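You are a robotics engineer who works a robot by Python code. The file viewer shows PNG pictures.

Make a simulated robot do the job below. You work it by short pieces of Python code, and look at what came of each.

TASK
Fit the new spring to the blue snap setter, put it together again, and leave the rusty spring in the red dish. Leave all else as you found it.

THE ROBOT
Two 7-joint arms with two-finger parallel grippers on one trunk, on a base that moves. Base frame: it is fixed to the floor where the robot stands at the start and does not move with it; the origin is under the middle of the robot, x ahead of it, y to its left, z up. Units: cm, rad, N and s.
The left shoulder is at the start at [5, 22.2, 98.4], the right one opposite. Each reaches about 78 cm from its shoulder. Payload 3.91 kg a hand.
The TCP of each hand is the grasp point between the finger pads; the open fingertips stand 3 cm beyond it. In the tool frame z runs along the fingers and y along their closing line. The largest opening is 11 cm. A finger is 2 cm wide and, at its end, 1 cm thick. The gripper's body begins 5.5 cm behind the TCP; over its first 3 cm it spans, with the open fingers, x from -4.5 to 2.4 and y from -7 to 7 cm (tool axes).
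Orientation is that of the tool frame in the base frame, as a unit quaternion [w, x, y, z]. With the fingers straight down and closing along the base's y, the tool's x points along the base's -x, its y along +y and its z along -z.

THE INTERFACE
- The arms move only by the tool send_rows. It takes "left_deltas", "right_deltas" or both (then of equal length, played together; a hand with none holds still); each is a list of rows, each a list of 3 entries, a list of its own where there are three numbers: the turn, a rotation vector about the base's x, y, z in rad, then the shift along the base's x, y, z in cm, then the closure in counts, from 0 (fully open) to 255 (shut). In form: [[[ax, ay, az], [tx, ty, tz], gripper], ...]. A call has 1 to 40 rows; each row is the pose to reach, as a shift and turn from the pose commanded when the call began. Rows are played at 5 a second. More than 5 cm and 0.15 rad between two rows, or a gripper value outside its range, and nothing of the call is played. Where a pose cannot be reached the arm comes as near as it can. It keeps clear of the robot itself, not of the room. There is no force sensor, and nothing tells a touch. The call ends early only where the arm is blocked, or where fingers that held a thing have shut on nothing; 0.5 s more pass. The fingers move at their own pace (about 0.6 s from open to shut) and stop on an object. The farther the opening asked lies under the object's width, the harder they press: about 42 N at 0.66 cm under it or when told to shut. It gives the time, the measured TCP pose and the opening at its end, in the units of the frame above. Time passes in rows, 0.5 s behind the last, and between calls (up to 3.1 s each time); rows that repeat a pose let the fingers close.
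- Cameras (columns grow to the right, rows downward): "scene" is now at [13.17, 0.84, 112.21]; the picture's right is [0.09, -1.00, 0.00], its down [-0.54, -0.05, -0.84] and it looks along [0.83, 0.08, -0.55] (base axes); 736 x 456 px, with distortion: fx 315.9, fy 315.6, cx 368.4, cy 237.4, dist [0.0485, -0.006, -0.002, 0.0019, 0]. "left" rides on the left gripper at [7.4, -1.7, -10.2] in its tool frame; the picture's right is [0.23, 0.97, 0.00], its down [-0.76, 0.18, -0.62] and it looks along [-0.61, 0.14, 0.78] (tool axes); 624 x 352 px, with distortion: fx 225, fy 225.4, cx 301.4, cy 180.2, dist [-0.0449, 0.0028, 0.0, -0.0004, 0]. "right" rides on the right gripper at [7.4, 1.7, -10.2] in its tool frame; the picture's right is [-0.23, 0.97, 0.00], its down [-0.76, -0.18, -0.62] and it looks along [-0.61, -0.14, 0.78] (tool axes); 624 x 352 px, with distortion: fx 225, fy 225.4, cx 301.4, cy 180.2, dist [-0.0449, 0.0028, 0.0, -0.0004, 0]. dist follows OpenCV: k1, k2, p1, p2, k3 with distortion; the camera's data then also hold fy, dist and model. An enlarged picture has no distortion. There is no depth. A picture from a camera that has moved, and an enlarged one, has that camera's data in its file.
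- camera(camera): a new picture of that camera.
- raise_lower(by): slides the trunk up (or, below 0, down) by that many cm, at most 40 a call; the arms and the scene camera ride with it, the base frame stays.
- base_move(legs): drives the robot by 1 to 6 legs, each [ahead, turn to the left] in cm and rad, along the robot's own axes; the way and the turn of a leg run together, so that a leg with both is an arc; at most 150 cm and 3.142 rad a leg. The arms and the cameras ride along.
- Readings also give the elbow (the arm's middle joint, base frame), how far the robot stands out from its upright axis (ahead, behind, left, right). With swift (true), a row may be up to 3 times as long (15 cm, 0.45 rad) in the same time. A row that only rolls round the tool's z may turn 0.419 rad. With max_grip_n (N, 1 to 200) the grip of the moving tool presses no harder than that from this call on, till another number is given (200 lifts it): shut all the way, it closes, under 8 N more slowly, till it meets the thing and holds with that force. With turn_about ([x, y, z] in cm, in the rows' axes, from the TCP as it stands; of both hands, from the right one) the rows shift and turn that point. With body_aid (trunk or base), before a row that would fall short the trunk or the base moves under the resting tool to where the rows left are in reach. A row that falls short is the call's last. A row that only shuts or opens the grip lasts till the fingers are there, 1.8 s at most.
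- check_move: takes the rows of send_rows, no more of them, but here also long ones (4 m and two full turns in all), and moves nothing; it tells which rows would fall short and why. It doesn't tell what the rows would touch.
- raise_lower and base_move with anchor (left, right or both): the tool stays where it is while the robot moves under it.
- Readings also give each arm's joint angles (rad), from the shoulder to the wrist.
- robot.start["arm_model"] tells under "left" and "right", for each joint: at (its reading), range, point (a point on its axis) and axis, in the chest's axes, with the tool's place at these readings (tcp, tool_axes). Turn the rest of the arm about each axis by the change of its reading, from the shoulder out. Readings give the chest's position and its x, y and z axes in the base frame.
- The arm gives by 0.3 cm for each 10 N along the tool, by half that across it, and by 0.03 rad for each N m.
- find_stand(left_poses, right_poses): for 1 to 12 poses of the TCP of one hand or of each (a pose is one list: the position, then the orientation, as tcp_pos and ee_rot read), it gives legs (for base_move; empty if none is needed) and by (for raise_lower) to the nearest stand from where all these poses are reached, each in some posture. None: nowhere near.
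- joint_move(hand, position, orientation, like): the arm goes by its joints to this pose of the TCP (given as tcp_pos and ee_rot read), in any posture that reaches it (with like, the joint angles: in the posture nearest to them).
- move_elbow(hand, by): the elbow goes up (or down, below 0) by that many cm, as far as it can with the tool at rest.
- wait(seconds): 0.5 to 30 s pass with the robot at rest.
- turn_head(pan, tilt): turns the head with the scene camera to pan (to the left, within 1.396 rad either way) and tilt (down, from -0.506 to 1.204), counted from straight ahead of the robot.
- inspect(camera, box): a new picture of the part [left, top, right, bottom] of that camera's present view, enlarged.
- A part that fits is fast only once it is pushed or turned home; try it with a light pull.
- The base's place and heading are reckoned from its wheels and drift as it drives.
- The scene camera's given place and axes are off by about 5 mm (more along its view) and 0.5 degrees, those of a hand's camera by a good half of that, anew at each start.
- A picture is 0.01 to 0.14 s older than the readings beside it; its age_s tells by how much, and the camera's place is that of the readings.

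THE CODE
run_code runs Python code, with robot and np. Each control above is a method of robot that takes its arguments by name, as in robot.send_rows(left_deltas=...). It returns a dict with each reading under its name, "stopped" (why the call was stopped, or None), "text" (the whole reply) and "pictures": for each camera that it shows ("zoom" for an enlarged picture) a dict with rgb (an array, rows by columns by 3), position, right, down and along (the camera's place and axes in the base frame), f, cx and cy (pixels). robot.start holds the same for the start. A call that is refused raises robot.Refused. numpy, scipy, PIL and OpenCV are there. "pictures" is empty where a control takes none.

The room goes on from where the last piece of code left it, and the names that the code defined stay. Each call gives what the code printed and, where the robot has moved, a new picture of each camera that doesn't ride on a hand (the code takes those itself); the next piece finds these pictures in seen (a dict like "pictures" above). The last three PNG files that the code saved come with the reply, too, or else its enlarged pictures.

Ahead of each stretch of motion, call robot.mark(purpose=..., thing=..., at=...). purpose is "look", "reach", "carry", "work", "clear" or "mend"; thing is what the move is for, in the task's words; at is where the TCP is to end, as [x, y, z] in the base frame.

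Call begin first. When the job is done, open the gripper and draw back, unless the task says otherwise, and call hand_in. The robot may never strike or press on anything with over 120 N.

Request:
begin()

```text
The code runs in /workdir/runs/start0.
time: 0.0
left_tcp_pos: [46.34, 21.08, 96.14]
left_ee_rot: [0.0, 0.0, 1.0, 0.001]
left_opening: 11.0
left_joint angles: [1.726, 0.703, -1.232, 1.545, 1.689, -2.011, 0.888]
left_elbow: [28.57, 39.81, 102.82]
right_tcp_pos: [41.99, -17.4, 95.18]
right_ee_rot: [-0.001, 0.0, 1.0, 0.001]
right_opening: 11.02
right_joint angles: [1.677, 0.695, -1.173, 1.754, -1.393, 2.011, -2.028]
right_elbow: [28.99, -39.85, 101.42]
trunk travel left (down, up): [-22.6, 25.7]
robot x, y, heading: [0.08, 0.16, -0.002]
stands out: [51.2, 29.3, 47.1, 46.9]
chest position: [-0.05, 0.04, 98.39]
chest axes: [[1.0, 0.0, 0.0], [0.0, 1.0, 0.0], [0.0, 0.0, 1.0]]
head pan, tilt: [0.091, 0.578]
at 0 s; pictures: scene
```

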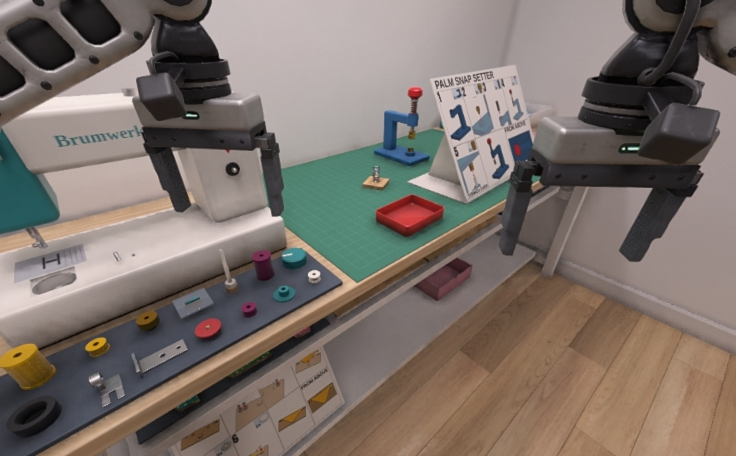

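```python
from PIL import Image
def save(p,name):
    Image.fromarray(p['rgb']).save(name)
r=robot.inspect(camera='scene',box=[420,55,550,205]); save(r['pictures']['zoom'],'card.png')
r=robot.inspect(camera='scene',box=[350,80,450,200]); save(r['pictures']['zoom'],'setter.png')
print(r['text'])
print(robot.start.keys()); print(robot.start['arm_model'])
print({k:v for k,v in r['pictures']['zoom'].items() if k!='rgb'}, r['pictures']['zoom']['rgb'].shape)
```

```text
3.85 times; it has an f, cx and cy of its own
dict_keys(['stopped', 'text', 'time', 'left_tcp_pos', 'left_ee_rot', 'left_opening', 'left_joint angles', 'left_elbow', 'right_tcp_pos', 'right_ee_rot', 'right_opening', 'right_joint angles', 'right_elbow', 'trunk travel left (down, up)', 'robot x, y, heading', 'stands out', 'chest position', 'chest axes', 'head pan, tilt', 'pictures', 'arm_model'])
{'left': {'at': [1.72596, 0.70267, -1.23238, 1.54427, 1.68913, -2.0101, 0.88872], 'range': [[-1.15192, 2.96706], [-0.40143, 2.56563], [-2.56563, 2.56563], [0.03491, 2.51327], [-2.86234, 2.86234], [-2.00713, 2.00713], [-3.00197, 3.00197]], 'point': [[5.0, 15.78, 0.0], [5.0, 22.22, 0.0], [11.73, 27.99, 1.05], [28.54, 40.02, 4.36], [35.28, 34.87, 8.49], [46.46, 21.12, 16.82], [46.45, 21.12, 11.32]], 'axis': [[0.0, -1.0, 0.0], [-0.1546, 0.0, 0.988], [-0.754, -0.6462, -0.118], [0.3578, -0.2534, -0.8988], [-0.5707, 0.7024, -0.4253], [-0.7761, -0.6306, 0.0001], [0.0001, 0.0001, 1.0]], 'slides': [False, False, False, False, False, False, False], 'tcp': [46.45, 21.12, -2.18], 'tool_axes': [[-1.0, -0.0001, 0.0001], [-0.0001, 1.0, -0.0001], [-0.0001, -0.0001, -1.0]]}, 'right': {'at': [1.67674, 0.69534, -1.17338, 1.75318, -1.39207, 2.00992, -2.02737], 'range': [[-1.15192, 2.96706], [-0.40143, 2.56563], [-2.56563, 2.56563], [0.03491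, 2.51327], [-2.86234, 2.86234], [-2.00713, 2.00713], [-3.00197, 3.00197]], 'point': [[5.0, -15.78, 0.0], [5.0, -22.22, 0.0], [11.82, -27.94, 0.73], [28.82, -39.87, 3.31], [34.19, -33.39, 7.55], [42.0, -17.48, 15.88], [42.0, -17.48, 10.38]], 'axis': [[0.0, -1.0, 0.0], [0.1058, 0.0, -0.9944], [0.7635, -0.6406, 0.0812], [-0.3441, -0.2971, 0.8907], [0.3989, 0.8125, 0.4252], [-0.8976, 0.4407, -0.0001], [0.0001, -0.0001, -1.0]], 'slides': [False, False, False, False, False, False, False], 'tcp': [42.0, -17.48, -3.12], 'tool_axes': [[-1.0, -0.0001, -0.0001], [-0.0001, 1.0, -0.0001], [0.0001, -0.0001, -1.0]]}}
{'position': array([ 13.17,   0.84, 112.21]), 'right': array([ 0.0906, -0.9959,  0.    ]), 'down': array([-0.5434, -0.0494, -0.838 ]), 'along': array([ 0.8346,  0.0759, -0.5456]), 'f': 1215.5, 'cx': 247.2, 'cy': 597.4, 'age_s': 0.048} (454, 736, 3)
at 0 s; pictures: card.png, setter.png
```

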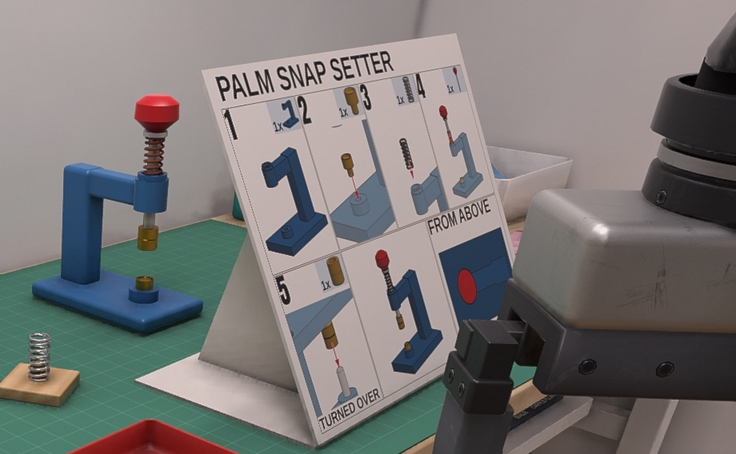

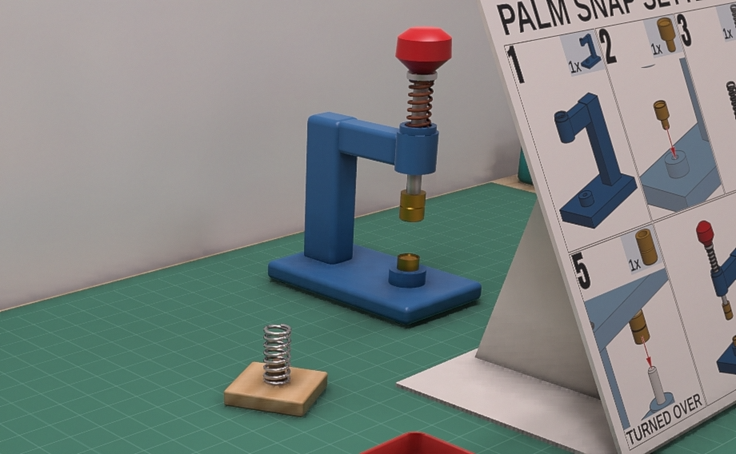

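```python
def zoom(cam,box,name):
    r=robot.inspect(camera=cam,box=box); p=r['pictures']['zoom']; save(p,name); print(name,r['text']); return p
z1=zoom('scene',[432,75,525,135],'c1.png')
z2=zoom('scene',[445,130,535,205],'c2.png')
z3=zoom('scene',[375,82,445,168],'c3.png')
for n in ['c1','c2','c3']:
    im=Image.open(n+'.png'); im.resize((im.width*2,im.height*2),Image.LANCZOS).save(n+'.png')
```

```text
c1.png 7.66 times; it has an f, cx and cy of its own
c2.png 6.10 times; it has an f, cx and cy of its own
c3.png 5.38 times; it has an f, cx and cy of its own
at 0 s; pictures: c1.png, c2.png, c3.png
```

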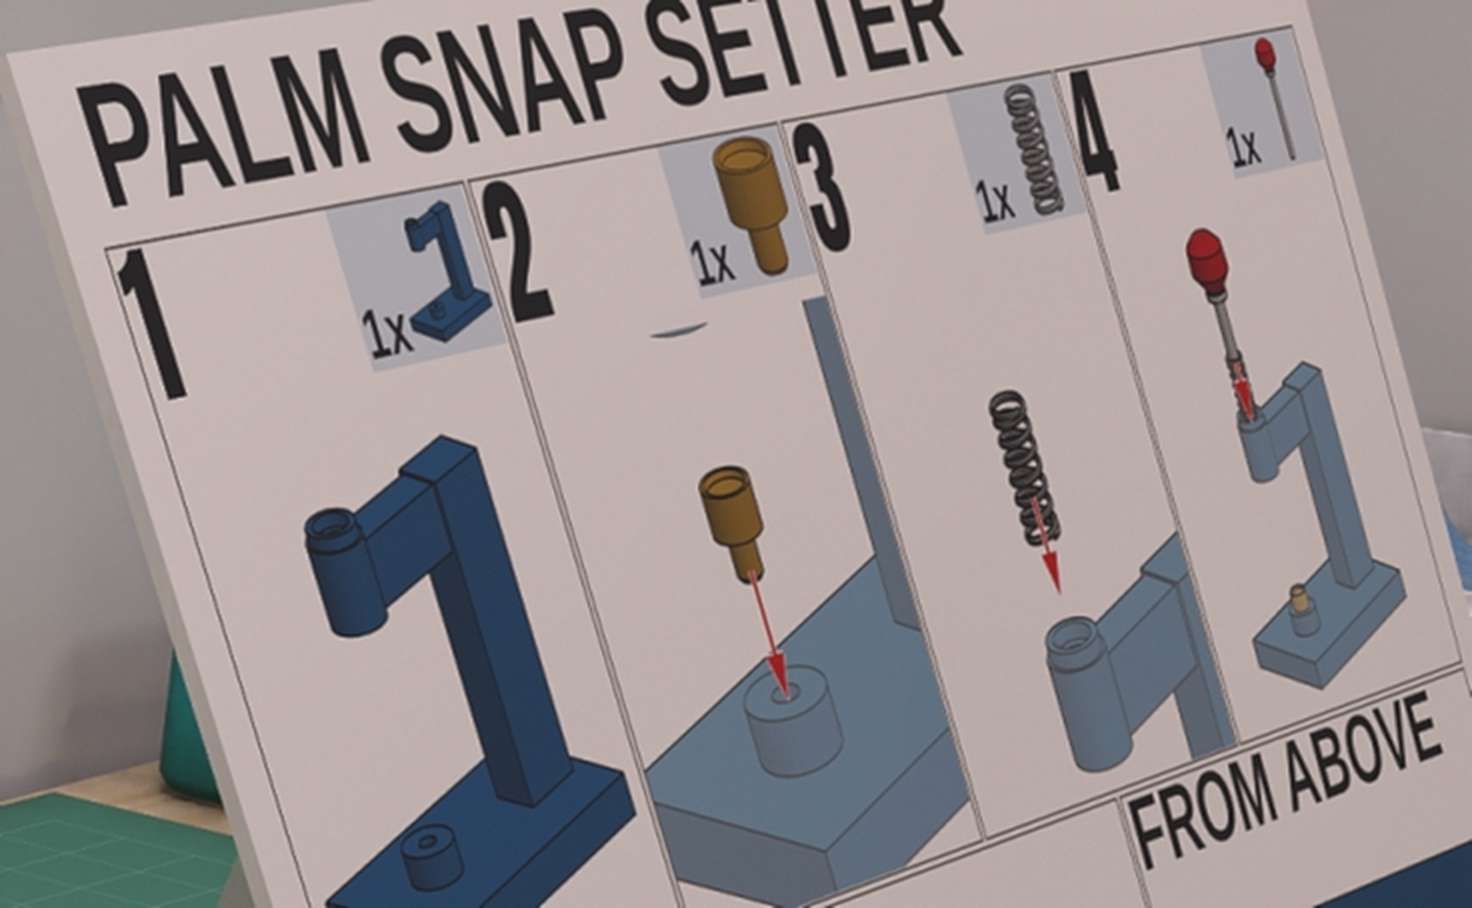

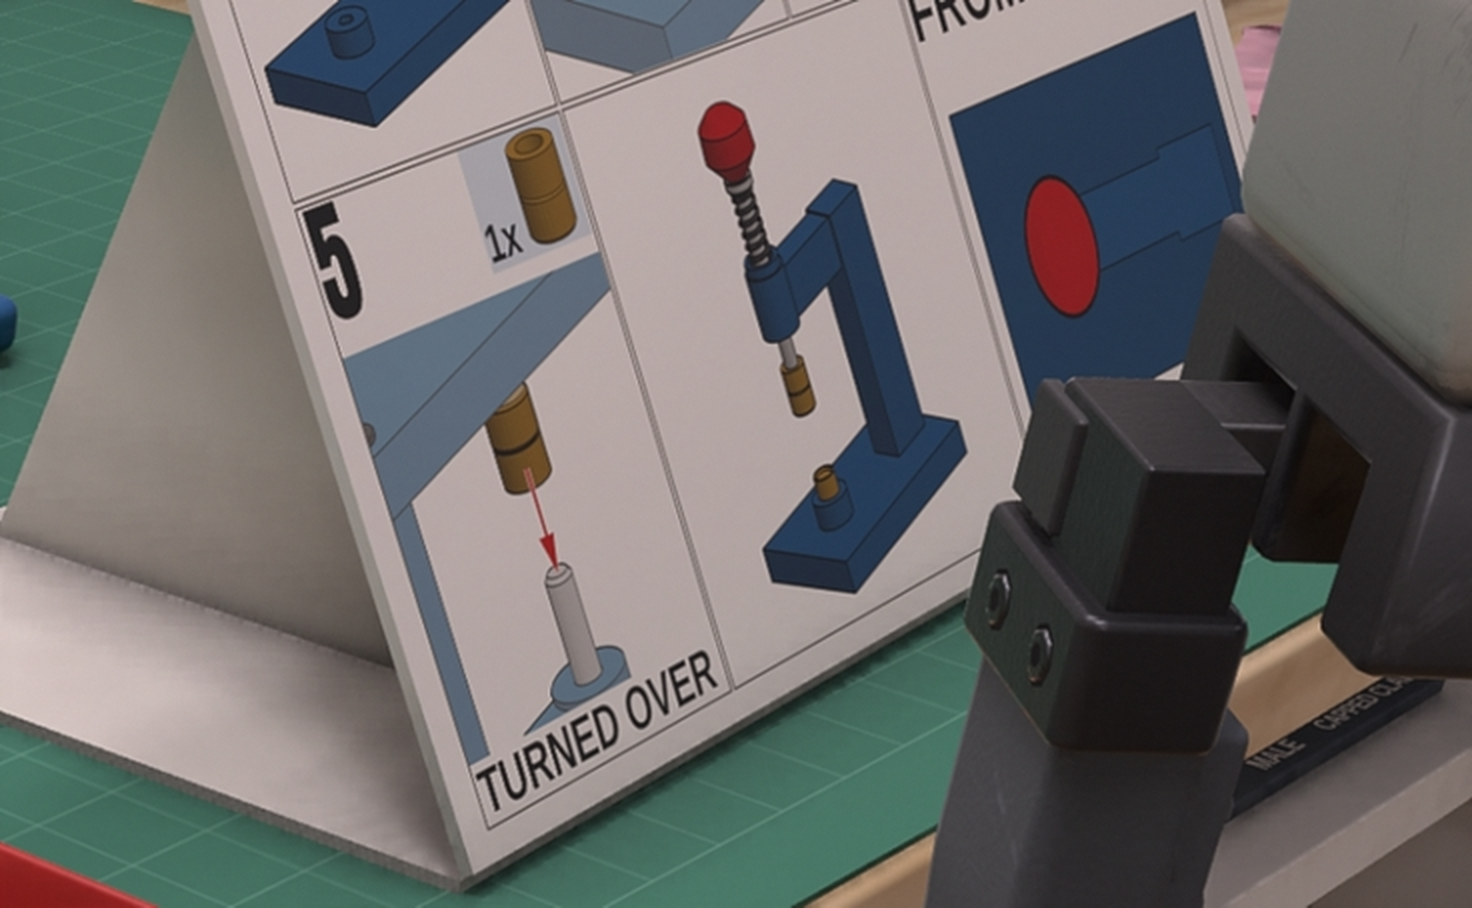

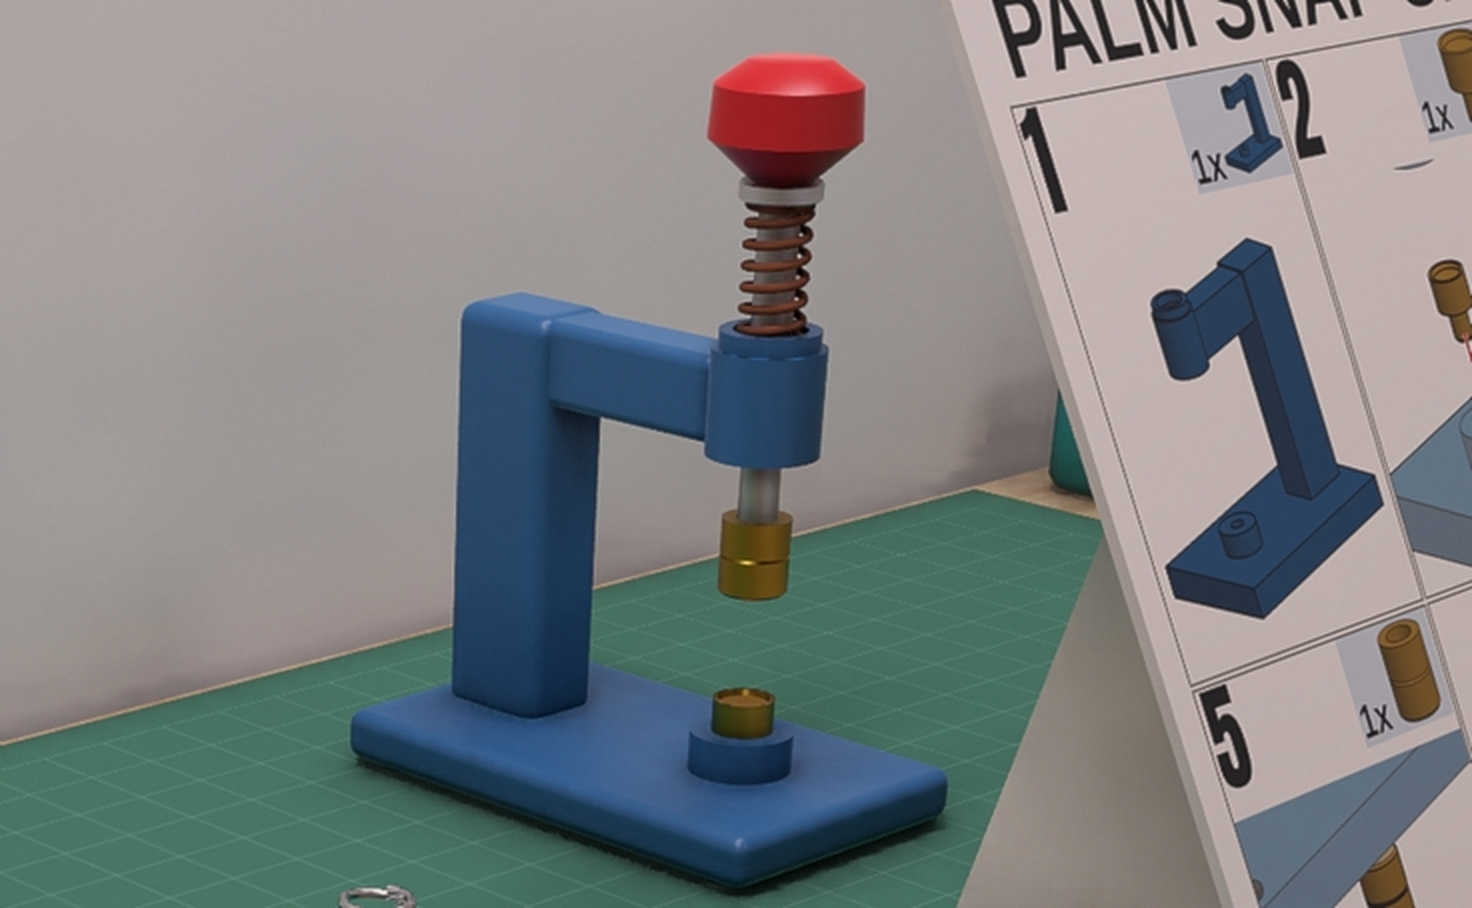

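```python
pl=robot.camera(camera='left')['pictures']['left']; pr=robot.camera(camera='right')['pictures']['right']; ps=robot.camera(camera='scene')['pictures']['scene']
def save2(p,name,s=2):
    im=Image.fromarray(p['rgb']); im.resize((int(im.width*s),int(im.height*s)),Image.LANCZOS).save(name)
save2(pl,'l.png');save2(pr,'r.png');save2(ps,'s.png')
for p in (pl,pr,ps): print({k:v for k,v in p.items() if k!='rgb'})
```

```text
{'position': array([ 39.16,  19.33, 106.31]), 'right': array([-2.282e-01,  9.736e-01,  1.000e-04]), 'down': array([0.7615, 0.1784, 0.6231]), 'along': array([ 0.6066,  0.1422, -0.7821]), 'f': 225.0, 'cx': 301.4, 'cy': 180.2, 'fy': 225.4, 'dist': array([-0.0449,  0.0028,  0.    , -0.0004,  0.    ]), 'model': 'radial', 'age_s': 0.033}
{'position': array([ 34.47, -15.72, 105.58]), 'right': array([0.2282, 0.9736, 0.0015]), 'down': array([ 0.7616, -0.1794,  0.6228]), 'along': array([ 0.6066, -0.141 , -0.7824]), 'f': 225.0, 'cx': 301.4, 'cy': 180.2, 'fy': 225.4, 'dist': array([-0.0449,  0.0028,  0.    , -0.0004,  0.    ]), 'model': 'radial', 'age_s': 0.03}
{'position': array([ 13.17,   0.84, 112.21]), 'right': array([ 0.0906, -0.9959,  0.    ]), 'down': array([-0.5434, -0.0494, -0.838 ]), 'along': array([ 0.8346,  0.0759, -0.5456]), 'f': 315.9, 'cx': 368.4, 'cy': 237.4, 'fy': 315.6, 'dist': array([ 0.0485, -0.006 , -0.002 ,  0.0019,  0.    ]), 'model': 'radial', 'age_s': 0.048}
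at 0 s; pictures: l.png, r.png, s.png
```

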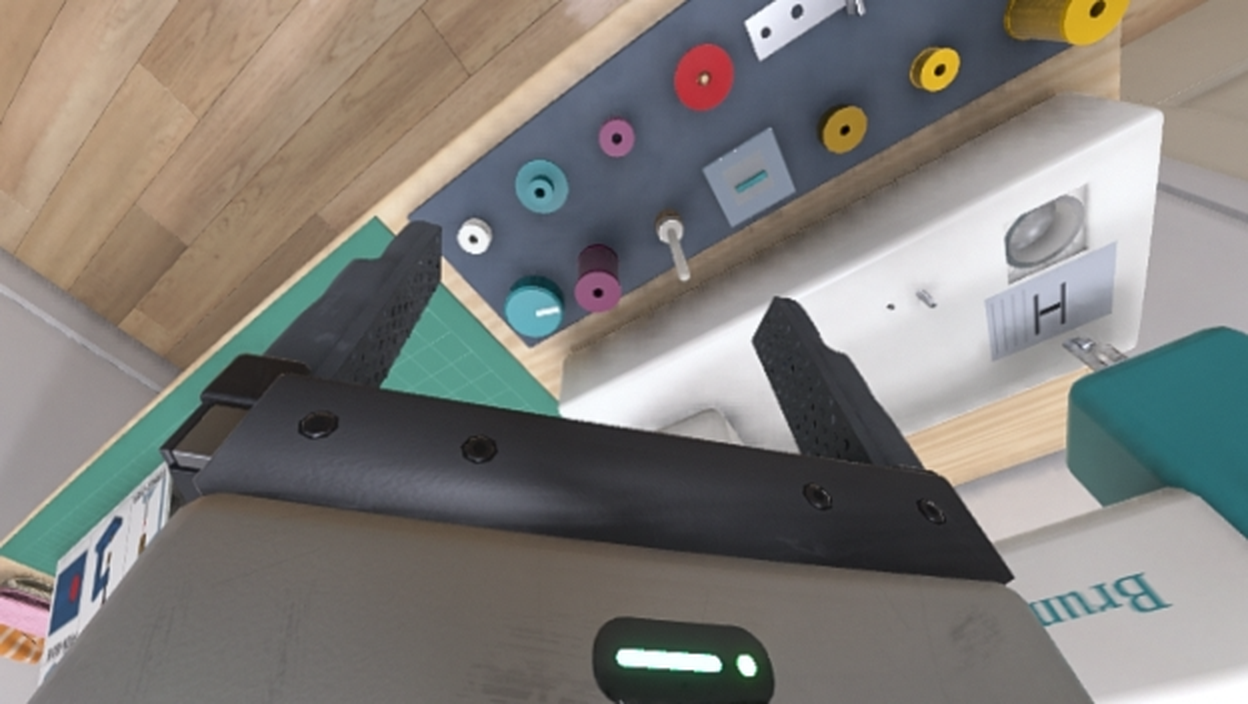

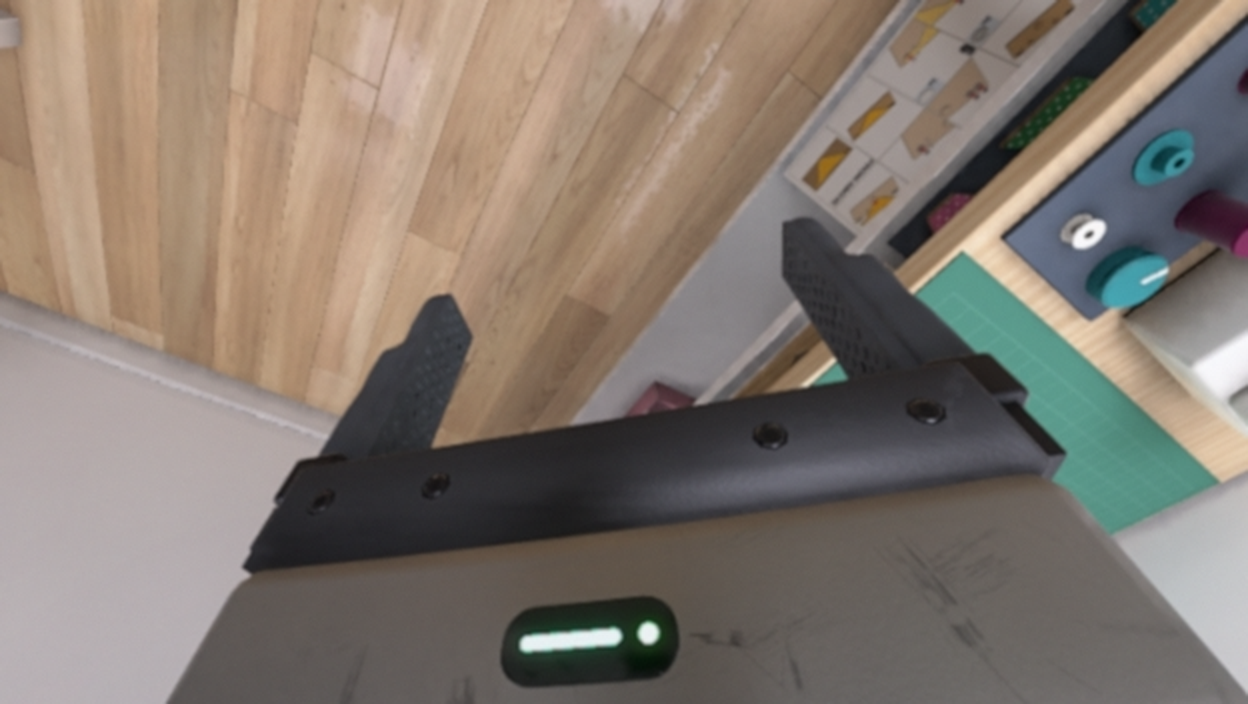

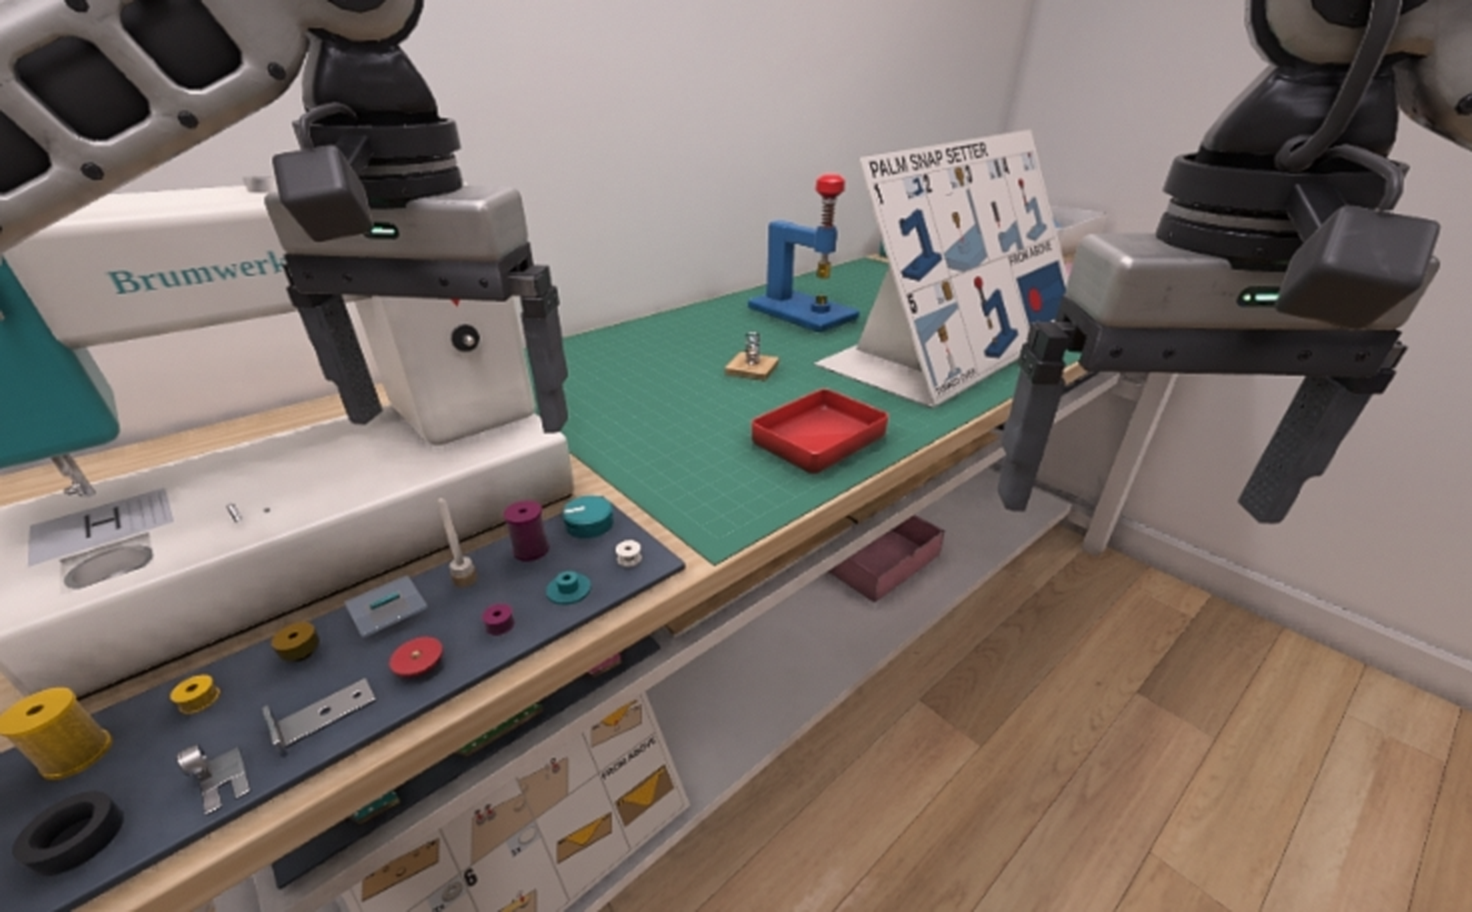

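```python
import cv2
from scipy.spatial.transform import Rotation as Rot
np.set_printoptions(precision=3,suppress=True)
def ray(p,u,v):
    if 'dist' in p:
        K=np.array([[p['f'],0,p['cx']],[0,p['fy'],p['cy']],[0,0,1.]])
        x,y=cv2.undistortPointsIter(np.array([[[u,v]]],float),K,np.array(p['dist'],float),None,None,(3,100,1e-9))[0,0]
    else:
        x,y=(u-p['cx'])/p['f'],(v-p['cy'])/p['f']
    d=np.array(p['along'])+x*np.array(p['right'])+y*np.array(p['down'])
    return np.array(p['position'],float),d/np.linalg.norm(d)
def proj(p,P):
    P=np.atleast_2d(np.array(P,float))-p['position']
    c=np.stack([P@p['right'],P@p['down'],P@p['along']],1)
    if 'dist' in p:
        K=np.array([[p['f'],0,p['cx']],[0,p['fy'],p['cy']],[0,0,1.]])
        o=cv2.projectPoints(c,np.zeros(3),np.zeros(3),K,np.array(p['dist'],float))[0][:,0]
    else:
        o=np.stack([p['cx']+p['f']*c[:,0]/c[:,2],p['cy']+p['f']*c[:,1]/c[:,2]],1)
    return o if len(o)>1 else o[0]
def tri(rays):
    A=np.zeros((3,3));b=np.zeros(3)
    for o,d in rays:
        M=np.eye(3)-np.outer(d,d);A+=M;b+=M@o
    P=np.linalg.solve(A,b)
    return P,[float(np.linalg.norm(np.cross(P-o,d))) for o,d in rays]
def onz(p,u,v,z):
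    o,d=ray(p,u,v); return o+d*(z-o[2])/d[2]
print(tri([ray(ps,715/2,564/2),ray(pl,376/2,216/2),ray(pr,963/2,251/2)]))
print(tri([ray(ps,628/2,548/2),ray(pl,475/2,238/2),ray(pr,1089/2,235/2)]))
print(tri([ray(ps,685/2,566/2),ray(pl,408/2,216/2),ray(pr,1002/2,238/2)]))
print(tri([ray(ps,522/2,511/2),ray(pl,598/2,293/2)]))
```

```text
(array([53.638,  6.549, 76.292]), [0.2763138834402316, 0.14934740957336914, 0.23806353960463852])
(array([52.959, 13.717, 78.112]), [0.23491022011011892, 0.14747831302568623, 0.13872312381621307])
(array([52.963,  8.922, 76.578]), [0.16065305226521837, 0.09976501190843556, 0.21087844282994847])
(array([53.38 , 22.282, 81.266]), [0.07573917532006304, 0.0757391753200725])
at 0 s; pictures: none, as the robot has not moved
```

```python
Z=76.3
pts={'mat corner':(715,564),'mat edge far':(1005,402),'mat back left':(562,338),'mat back right':(869,257),
'dish near':(815,473),'spring block near':(765,380),'sb left':(726,374),'card front L':(933,406),'card back L':(816,364),'setter near':(822,333),'setter left':(749,309),'setter right':(858,321),'machine corner':(572,492)}
for k,(u,v) in pts.items(): print(k,onz(ps,u/2,v/2,Z))
for k,(u,v) in {'leg':(1095,553),'wall1':(1125,552),'wall2':(1470,712)}.items(): print(k,onz(ps,u/2,v/2,0))
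for k,(u,v) in {'near':(738,890),'left':(350,752),'right':(946,808)}.items(): print(k,onz(z3,u/2,v/2,Z))
print(onz(z3,740/2,764/2,Z+1.6))
```

```text
mat corner [53.983  6.427 76.3  ]
mat edge far [ 87.683 -25.977  76.3  ]
mat back left [104.284  36.312  76.3  ]
mat back right [156.935 -14.841  76.3  ]
dish near [69.181 -2.27  76.3  ]
spring block near [91.83   4.173 76.3  ]
sb left [93.315  9.626 76.3  ]
card front L [ 85.871 -16.977  76.3  ]
card back L [97.838 -2.741 76.3  ]
setter near [110.196  -3.831  76.3  ]
setter left [120.755   8.515  76.3  ]
setter right [116.169  -9.826  76.3  ]
machine corner [63.46 21.93 76.3 ]
leg [154.852 -83.089   0.   ]
wall1 [156.047 -91.063   0.   ]
wall2 [ 111.251 -136.244    0.   ]
near [110.204  -3.527  76.3  ]
left [121.691   8.836  76.3  ]
right [117.993 -10.14   76.3  ]
[116.807  -3.598  77.9  ]
at 0 s; pictures: none, as the robot has not moved
```

```python
th=np.radians(46.1); nB=np.array([np.cos(th),np.sin(th),0]); tB=np.array([-np.sin(th),np.cos(th),0])
def NT(P): return np.array([P@nB,P@tB,P[2]])
def onaxis(p,u,v,xy):
    o,d=ray(p,u,v); s=((np.array(xy)-o[:2])@d[:2])/(d[:2]@d[:2]); return o+s*d
ax=(116.8,-3.6)
for k,(u,v) in {'knob top':(788,58),'knob cyl top':(788,88),'knob cyl bot':(786,138),'collar top':(781,183),'collar bot':(781,198),'seat top':(771,328),'head top':(768,350),'head bot':(762,455),'die top':(757,515),'die bot':(752,591),'ldie top':(743,698),'boss top':(741,733),'boss bot':(740,764)}.items():
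    print(k,onaxis(z3,u/2,v/2,ax)-[0,0,Z])
def wid(p,u1,u2,v,xy): return np.linalg.norm(onaxis(p,u1,v,xy)-onaxis(p,u2,v,xy))
for k,(a,b,v) in {'knob':(709,865,115),'collar':(739,824,190),'spring':(741,811,265),'head':(707,825,400),'rod':(740,779,490),'die':(720,790,555)}.items(): print(k,wid(z3,a/2,b/2,v/2,ax))
def onplane(p,u,v,nrm,c):
    o,d=ray(p,u,v); return o+d*(c-o@nrm)/(d@nrm)
P=onplane(ps,861/2,157/2,tB,-73.1); print('card top L',NT(P))
print('card top R',NT(onz(ps,1031/2,130/2,P[2])))
print('shelf',NT(onplane(ps,1072/2,510/2,tB,-166)))
print('bench edge',NT(onz(ps,715/2,575/2,76.1)),NT(onz(ps,300/2,785/2,76.1)))
print(NT(onz(z3,0,745/2,Z)),NT(onz(z3,975/2,489/2,Z)))
```

```text
knob top [116.804  -3.496  21.527]
knob cyl top [116.802  -3.556  20.766]
knob cyl bot [116.8    -3.602  19.481]
collar top [116.802  -3.554  18.307]
collar bot [116.801  -3.585  17.913]
seat top [116.801  -3.571  14.416]
head top [116.803  -3.531  13.809]
head bot [116.801  -3.58   10.863]
die top [116.802  -3.562   9.135]
die bot [116.801  -3.578   6.899]
ldie top [116.802  -3.543   3.656]
boss top [116.802  -3.559   2.572]
boss bot [116.8    -3.598   1.602]
knob 4.313312241682586
collar 2.377435222999389
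spring 1.9803324527943584
head 3.407844714710518
rod 1.1425996963929612
die 2.07193536020392
card top L [ 62.124 -73.1   102.578]
card top R [  63.152 -112.753  102.578]
shelf [  55.398 -166.      11.513]
bench edge [ 41.163 -33.7    76.1  ] [43.153 -3.836 76.1  ]
[ 98.789 -73.357  76.3  ] [  98.754 -122.821   76.3  ]
at 0 s; pictures: none, as the robot has not moved
```

```python
P,e=tri([ray(ps,689/2,805/2),ray(pr,783/2,175/2)]); print('shelf card corner',NT(P),e)
zs=P[2]
for uv in [(1072,510),(800,745),(610,905)]: print(NT(onz(ps,uv[0]/2,uv[1]/2,zs)))
for uv in [(575,420),(770,165),(895,10)]: print(NT(onz(pr,uv[0]/2,uv[1]/2,zs)))
AM=robot.start['arm_model']
def fk(hand,q):
    m=AM[hand]; R=np.eye(3); t=np.zeros(3); pts=[];axs=[]
    for i in range(7):
        a=np.array(m['axis'][i]);a=a/np.linalg.norm(a);p=np.array(m['point'][i])
        pts.append(R@p+t);axs.append(R@a)
        Ri=Rot.from_rotvec(a*(q[i]-m['at'][i])).as_matrix()
        t=t+R@(p-Ri@p);R=R@Ri
    return R@np.array(m['tcp'])+t, R@np.array(m['tool_axes']).T, np.array(pts), np.array(axs)
for e in [0.035,0.2,0.4,0.6,0.8,1.0,1.5]:
    q=list(AM['left']['at']);q[3]=e; _,_,pp,_=fk('left',q); print(e,np.linalg.norm(pp[5]-pp[1]))
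z=zoom('scene',[400,170,620,320],'a.png')
z=zoom('scene',[395,130,475,210],'b.png')
```

```text
shelf card corner [ 56.992 -39.803  13.46 ] [0.01359463540468167, 0.013594635404666237]
[  54.516 -162.963   13.46 ]
[ 52.8   -60.542  13.46 ]
[ 53.154 -23.162  13.46 ]
[  54.503 -121.993   13.46 ]
[ 53.4   -39.741  13.46 ]
[54.012 -9.802 13.46 ]
0.035 58.62900998949781
0.2 58.674837600850275
0.4 58.1956031070452
0.6 57.135059041502515
0.8 55.50381124575479
1.0 53.318174241561515
1.5 45.58515948460084
a.png 3.04 times; it has an f, cx and cy of its own
b.png 5.71 times; it has an f, cx and cy of its own
at 0 s; pictures: a.png, b.png
```

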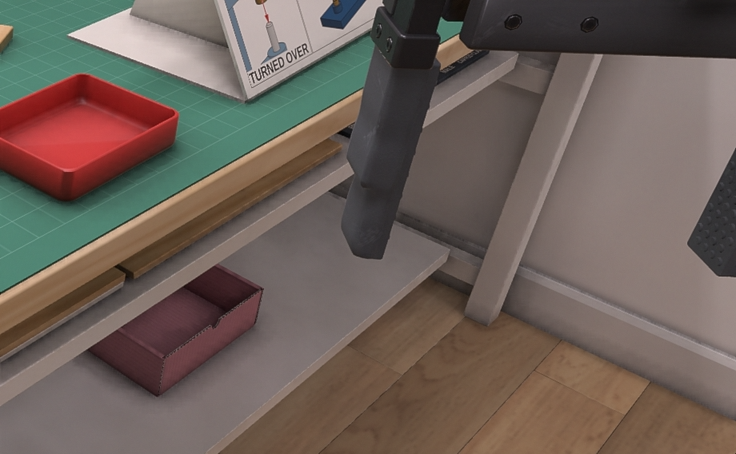

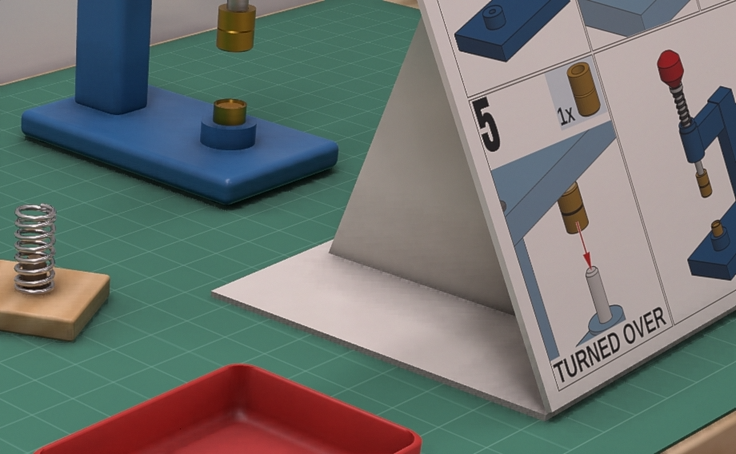

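```python
def B(n,t,z): return n*nB+t*tB+np.array([0,0,z])
def ori(yaw,pitch,camup=False):
    # yaw: deg from bench normal (left +), pitch: deg downward
    y=th+np.radians(yaw);p=np.radians(pitch)
    z=np.array([np.cos(p)*np.cos(y),np.cos(p)*np.sin(y),-np.sin(p)])
    yy=np.array([-np.sin(y),np.cos(y),0])*(-1 if camup else 1)
    return np.stack([np.cross(yy,z),yy,z],1)
def Q(R): q=Rot.from_matrix(R).as_quat(); return [float(q[3]),float(q[0]),float(q[1]),float(q[2])]
def RM(q): return Rot.from_quat([q[1],q[2],q[3],q[0]]).as_matrix()
def pose(G,R,d=2.0): return [float(x) for x in G-d*R[:,2]]+Q(R)
def legs_end(legs,x=0.08,y=0.16,h=-0.002):
    for a,w in legs:
        if abs(w)<1e-6: x+=a*np.cos(h);y+=a*np.sin(h)
        else: x+=a/w*(np.sin(h+w)-np.sin(h)); y+=-a/w*(np.cos(h+w)-np.cos(h))
        h+=w
    return NT(np.array([x,y,0]))[:2],np.degrees(h-th)
for yl,pr_ in [(-65,80),(-65,90),(-85,90)]:
    Lp=[pose(B(78.3,-86.7,84.3),ori(yl,35)),pose(B(78.3,-86.7,96),ori(yl,35))]
    Rp=[pose(B(78.3,-86.7,96.4),ori(0,pr_)),pose(B(78.3,-86.7,110),ori(0,pr_))]
    r=robot.find_stand(left_poses=Lp,right_poses=Rp); print(r['text'])
    if r.get('legs'): print(legs_end(r['legs']))
for n in [78,82,86,90]:
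    r=robot.find_stand(left_poses=[pose(B(n,-45,110),ori(0,90))],right_poses=[pose(B(n,-89,110),ori(0,90))]); print(n,r['text'])
    if r.get('legs'): print(legs_end(r['legs']))
```

```text
legs: [[0.0, -0.541], [87.46, 0.0], [0.0, 1.588]]
by: 10.0
(array([ 19.53 , -85.237]), np.float64(13.774089591171021))
legs: None
by: None
legs: None
by: None
78 legs: None
by: None
82 legs: None
by: None
86 legs: None
by: None
90 legs: None
by: None
at 0 s; pictures: scene
```

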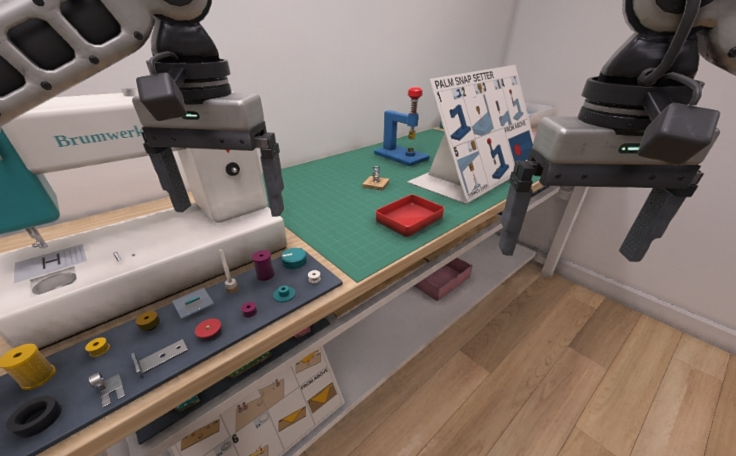

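```python
import time
for n,t in [(70,-60),(76,-60),(80,-60),(84,-60),(88,-60),(92,-60)]:
    t0=time.time()
    r=robot.find_stand(left_poses=[pose(B(n,t,100),ori(0,90))]); print(n,r['text'].replace('\n',' '),round(time.time()-t0,1))
    if r.get('legs'): print('   ',legs_end(r['legs']))
for yl,pl_,pr_ in [(-65,40,70),(-60,40,60),(-75,40,70),(-75,45,80)]:
    Lp=[pose(B(78.3,-86.7,84.3),ori(yl,pl_)),pose(B(78.3,-86.7,96),ori(yl,pl_))]
    Rp=[pose(B(78.3,-86.7,96.4),ori(0,pr_)),pose(B(78.3,-86.7,110),ori(0,pr_))]
    r=robot.find_stand(left_poses=Lp,right_poses=Rp); print(yl,pl_,pr_,r['text'].replace('\n',' '))
    if r.get('legs'): print('   ',legs_end(r['legs']))
```

```text
70 legs: [[0.0, -0.321], [47.43, 0.0], [0.0, 0.321]] by: 10.0 0.4
    (array([ 20.51 , -42.794]), np.float64(-46.21459155902617))
76 legs: [[0.0, -0.405], [57.12, 0.0], [0.0, 0.405]] by: 0.0 0.5
    (array([ 20.25 , -53.421]), np.float64(-46.21459155902617))
80 legs: [[0.0, -0.405], [57.12, 0.0], [0.0, 0.405]] by: 10.0 0.5
    (array([ 20.25 , -53.421]), np.float64(-46.21459155902617))
84 legs: [[0.0, -0.464], [67.08, 0.0], [0.0, 0.464]] by: 10.0 0.6
    (array([ 20.007, -64.027]), np.float64(-46.21459155902617))
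88 legs: [[0.0, -0.405], [57.12, 0.0], [0.0, -0.119]] by: 10.0 0.4
    (array([ 20.25 , -53.421]), np.float64(-76.23758002388129))
92 legs: [[0.0, -0.405], [57.12, 0.0], [0.0, -0.119]] by: 10.0 0.4
    (array([ 20.25 , -53.421]), np.float64(-76.23758002388129))
-65 40 70 legs: [[0.0, -0.541], [87.46, 0.0], [0.0, 1.588]] by: 10.0
    (array([ 19.53 , -85.237]), np.float64(13.774089591171021))
-60 40 60 legs: [[0.0, -0.508], [77.22, 0.0], [0.0, 1.031]] by: 10.0
    (array([ 19.739, -74.646]), np.float64(-16.248898873684116))
-75 40 70 legs: None by: None
-75 45 80 legs: None by: None
at 0 s; pictures: scene
```

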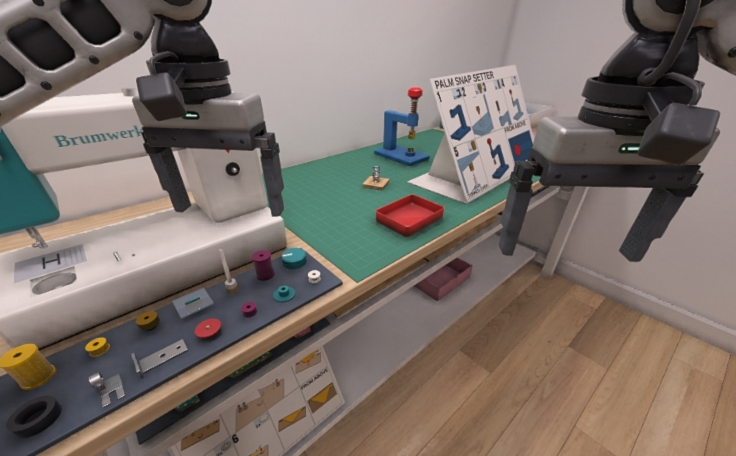

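```python
from scipy.optimize import least_squares
for n in [62,66]:
    print('machine top',NT(onplane(ps,130/2,190/2,nB,n+8)),NT(onplane(ps,255/2,178/2,nB,n+4)),NT(onplane(ps,262/2,207/2,nB,n)))
def chest_of(n,t,hd,by):
    return B(n,t,98.39+by), Rot.from_euler('z',th+np.radians(hd)).as_matrix()
def ik(hand,P,R,chest,q0,w=0.02):
    c,Rc=chest; Pl=Rc.T@(np.array(P)-c); Rl=Rc.T@R
    rg=np.array(AM[hand]['range']); q0=np.clip(q0,rg[:,0]+1e-3,rg[:,1]-1e-3)
    def f(q):
        p,r,_,_=fk(hand,q)
        return np.r_[p-Pl,20*Rot.from_matrix(r@Rl.T).as_rotvec(),w*(q-q0)]
    s=least_squares(f,q0,bounds=(rg[:,0],rg[:,1]))
    pts=fk(hand,s.x)[2]@Rc.T+c
    return s.x,np.linalg.norm(s.fun[:6]),pts
cardpts=np.array([B(47.3+(62.3-47.3)*a,t,76.3+26.3*a) for a in np.linspace(0,1,20) for t in np.linspace(-73.1,-113,30)])
def segd(a,b,X):
    s=np.clip((X-a)@(b-a)/((b-a)@(b-a)),0,1); return np.linalg.norm(a+s[:,None]*(b-a)-X,axis=1).min()
for st in [(20,-68,-10,15),(20,-64,-10,15),(20,-64,-14,15)]:
    ch=chest_of(*st); print(st)
    for nm,h,G,R in [('die','left',B(78.3,-86.7,84.3),ori(-75,38)),('die low','left',B(74,-78,77.7),ori(-90,38)),('spr','left',B(78.3,-86.7,93),ori(-75,40)),('new','left',B(70,-63,80.6),ori(-45,40)),('dish','left',B(51,-57.5,80),ori(-80,60)),('knob','right',B(78.3,-86.7,96.4),ori(0,75)),('knobup','right',B(78.3,-86.7,110),ori(0,75))]:
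        q,e,pts=ik(h,G-2*R[:,2],R,ch,np.array(AM[h]['at']))
        print('  ',nm,q.round(2),round(e,2),'reach',np.linalg.norm(pts[5]-pts[1]).round(1),'elbow',NT(pts[3]).round(0),'card',segd(pts[3],pts[5],cardpts).round(1))
za=zoom('scene',[590,50,736,200],'a.png');zb=zoom('scene',[120,40,290,220],'b.png');zc=zoom('scene',[340,140,420,200],'c.png')
save2(za,'a.png');save2(zb,'b.png');save2(zc,'c.png')
```

```text
machine top [ 70.     -9.107 104.359] [ 66.    -15.438 105.095] [ 62.    -14.739 103.989]
machine top [ 74.     -9.121 103.838] [ 70.    -15.902 104.59 ] [ 66.    -15.185 103.36 ]
(20, -68, -10, 15)
   die [ 1.08  0.16 -1.21  0.98  1.5  -0.7  -0.62] 0.0 reach 53.6 elbow [ 55. -49. 100.] card 11.5
   die low [ 0.86  0.33 -1.03  1.05  1.68 -0.91 -1.15] 0.0 reach 52.7 elbow [ 52. -43.  95.] card 19.4
   spr [ 1.24  0.2  -1.22  1.11  1.47 -0.84 -0.41] 0.0 reach 51.9 elbow [ 57. -48. 104.] card 11.3
   new [ 0.82  0.97 -1.35  1.96  0.47 -0.6   0.74] 0.0 reach 35.8 elbow [ 47. -26. 101.] card 21.5
   dish [ 1.07  1.29 -1.73  2.38  1.   -0.73 -0.03] 0.0 reach 25.4 elbow [ 42. -21. 108.] card 27.5
   knob [ 1.55  0.28 -1.41  1.1  -1.81  1.49 -2.51] 0.0 reach 52.1 elbow [  49. -102.  113.] card 12.4
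   knobup [ 1.8   0.18 -1.35  0.88 -1.7   1.69 -2.62] 0.0 reach 54.6 elbow [ 49. -99. 121.] card 21.7
(20, -64, -10, 15)
   die [ 1.11  0.01 -1.22  0.8   1.52 -0.68 -0.66] 0.0 reach 55.5 elbow [ 55. -49. 101.] card 11.4
   die low [ 0.9   0.22 -1.06  0.95  1.66 -0.88 -1.14] 0.0 reach 53.9 elbow [ 53. -42.  96.] card 19.5
   spr [ 1.27  0.06 -1.24  0.96  1.47 -0.82 -0.43] 0.0 reach 53.8 elbow [ 57. -48. 105.] card 11.3
   new [ 0.85  0.84 -1.37  1.93  0.42 -0.69  0.79] 0.0 reach 36.6 elbow [ 48. -25. 100.] card 21.5
   dish [ 1.04  1.13 -1.68  2.37  0.9  -0.82  0.14] 0.0 reach 25.8 elbow [ 46. -20. 106.] card 27.5
   knob [ 1.55  0.36 -1.4   1.11 -1.8   1.48 -2.58] 0.0 reach 51.9 elbow [  48. -100.  113.] card 12.4
   knobup [ 1.79  0.26 -1.34  0.9  -1.7   1.69 -2.69] 0.0 reach 54.5 elbow [ 48. -97. 120.] card 21.7
(20, -64, -14, 15)
   die [ 1.1   0.15 -1.24  0.95  1.47 -0.65 -0.54] 0.0 reach 54.0 elbow [ 57. -48. 101.] card 11.8
   die low [ 0.86  0.33 -1.05  1.07  1.65 -0.85 -1.07] 0.0 reach 52.5 elbow [ 54. -41.  96.] card 19.7
   spr [ 1.26  0.19 -1.25  1.08  1.43 -0.81 -0.33] 0.0 reach 52.3 elbow [ 59. -47. 105.] card 11.6
   new [ 0.82  0.94 -1.36  1.99  0.36 -0.69  0.88] 0.0 reach 35.2 elbow [ 50. -25. 101.] card 21.5
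   dish [ 1.03  1.22 -1.71  2.42  0.84 -0.79  0.2 ] 0.0 reach 24.5 elbow [ 47. -20. 107.] card 27.5
   knob [ 1.56  0.23 -1.42  0.98 -1.79  1.46 -2.64] 0.0 reach 53.5 elbow [ 47. -99. 113.] card 12.6
   knobup [ 1.81  0.12 -1.36  0.74 -1.69  1.66 -2.76] 0.0 reach 56.0 elbow [ 47. -95. 121.] card 22.3
a.png 3.13 times; it has an f, cx and cy of its own
b.png 2.57 times; it has an f, cx and cy of its own
c.png 7.63 times; it has an f, cx and cy of its own
at 0 s; pictures: a.png, b.png, c.png
```

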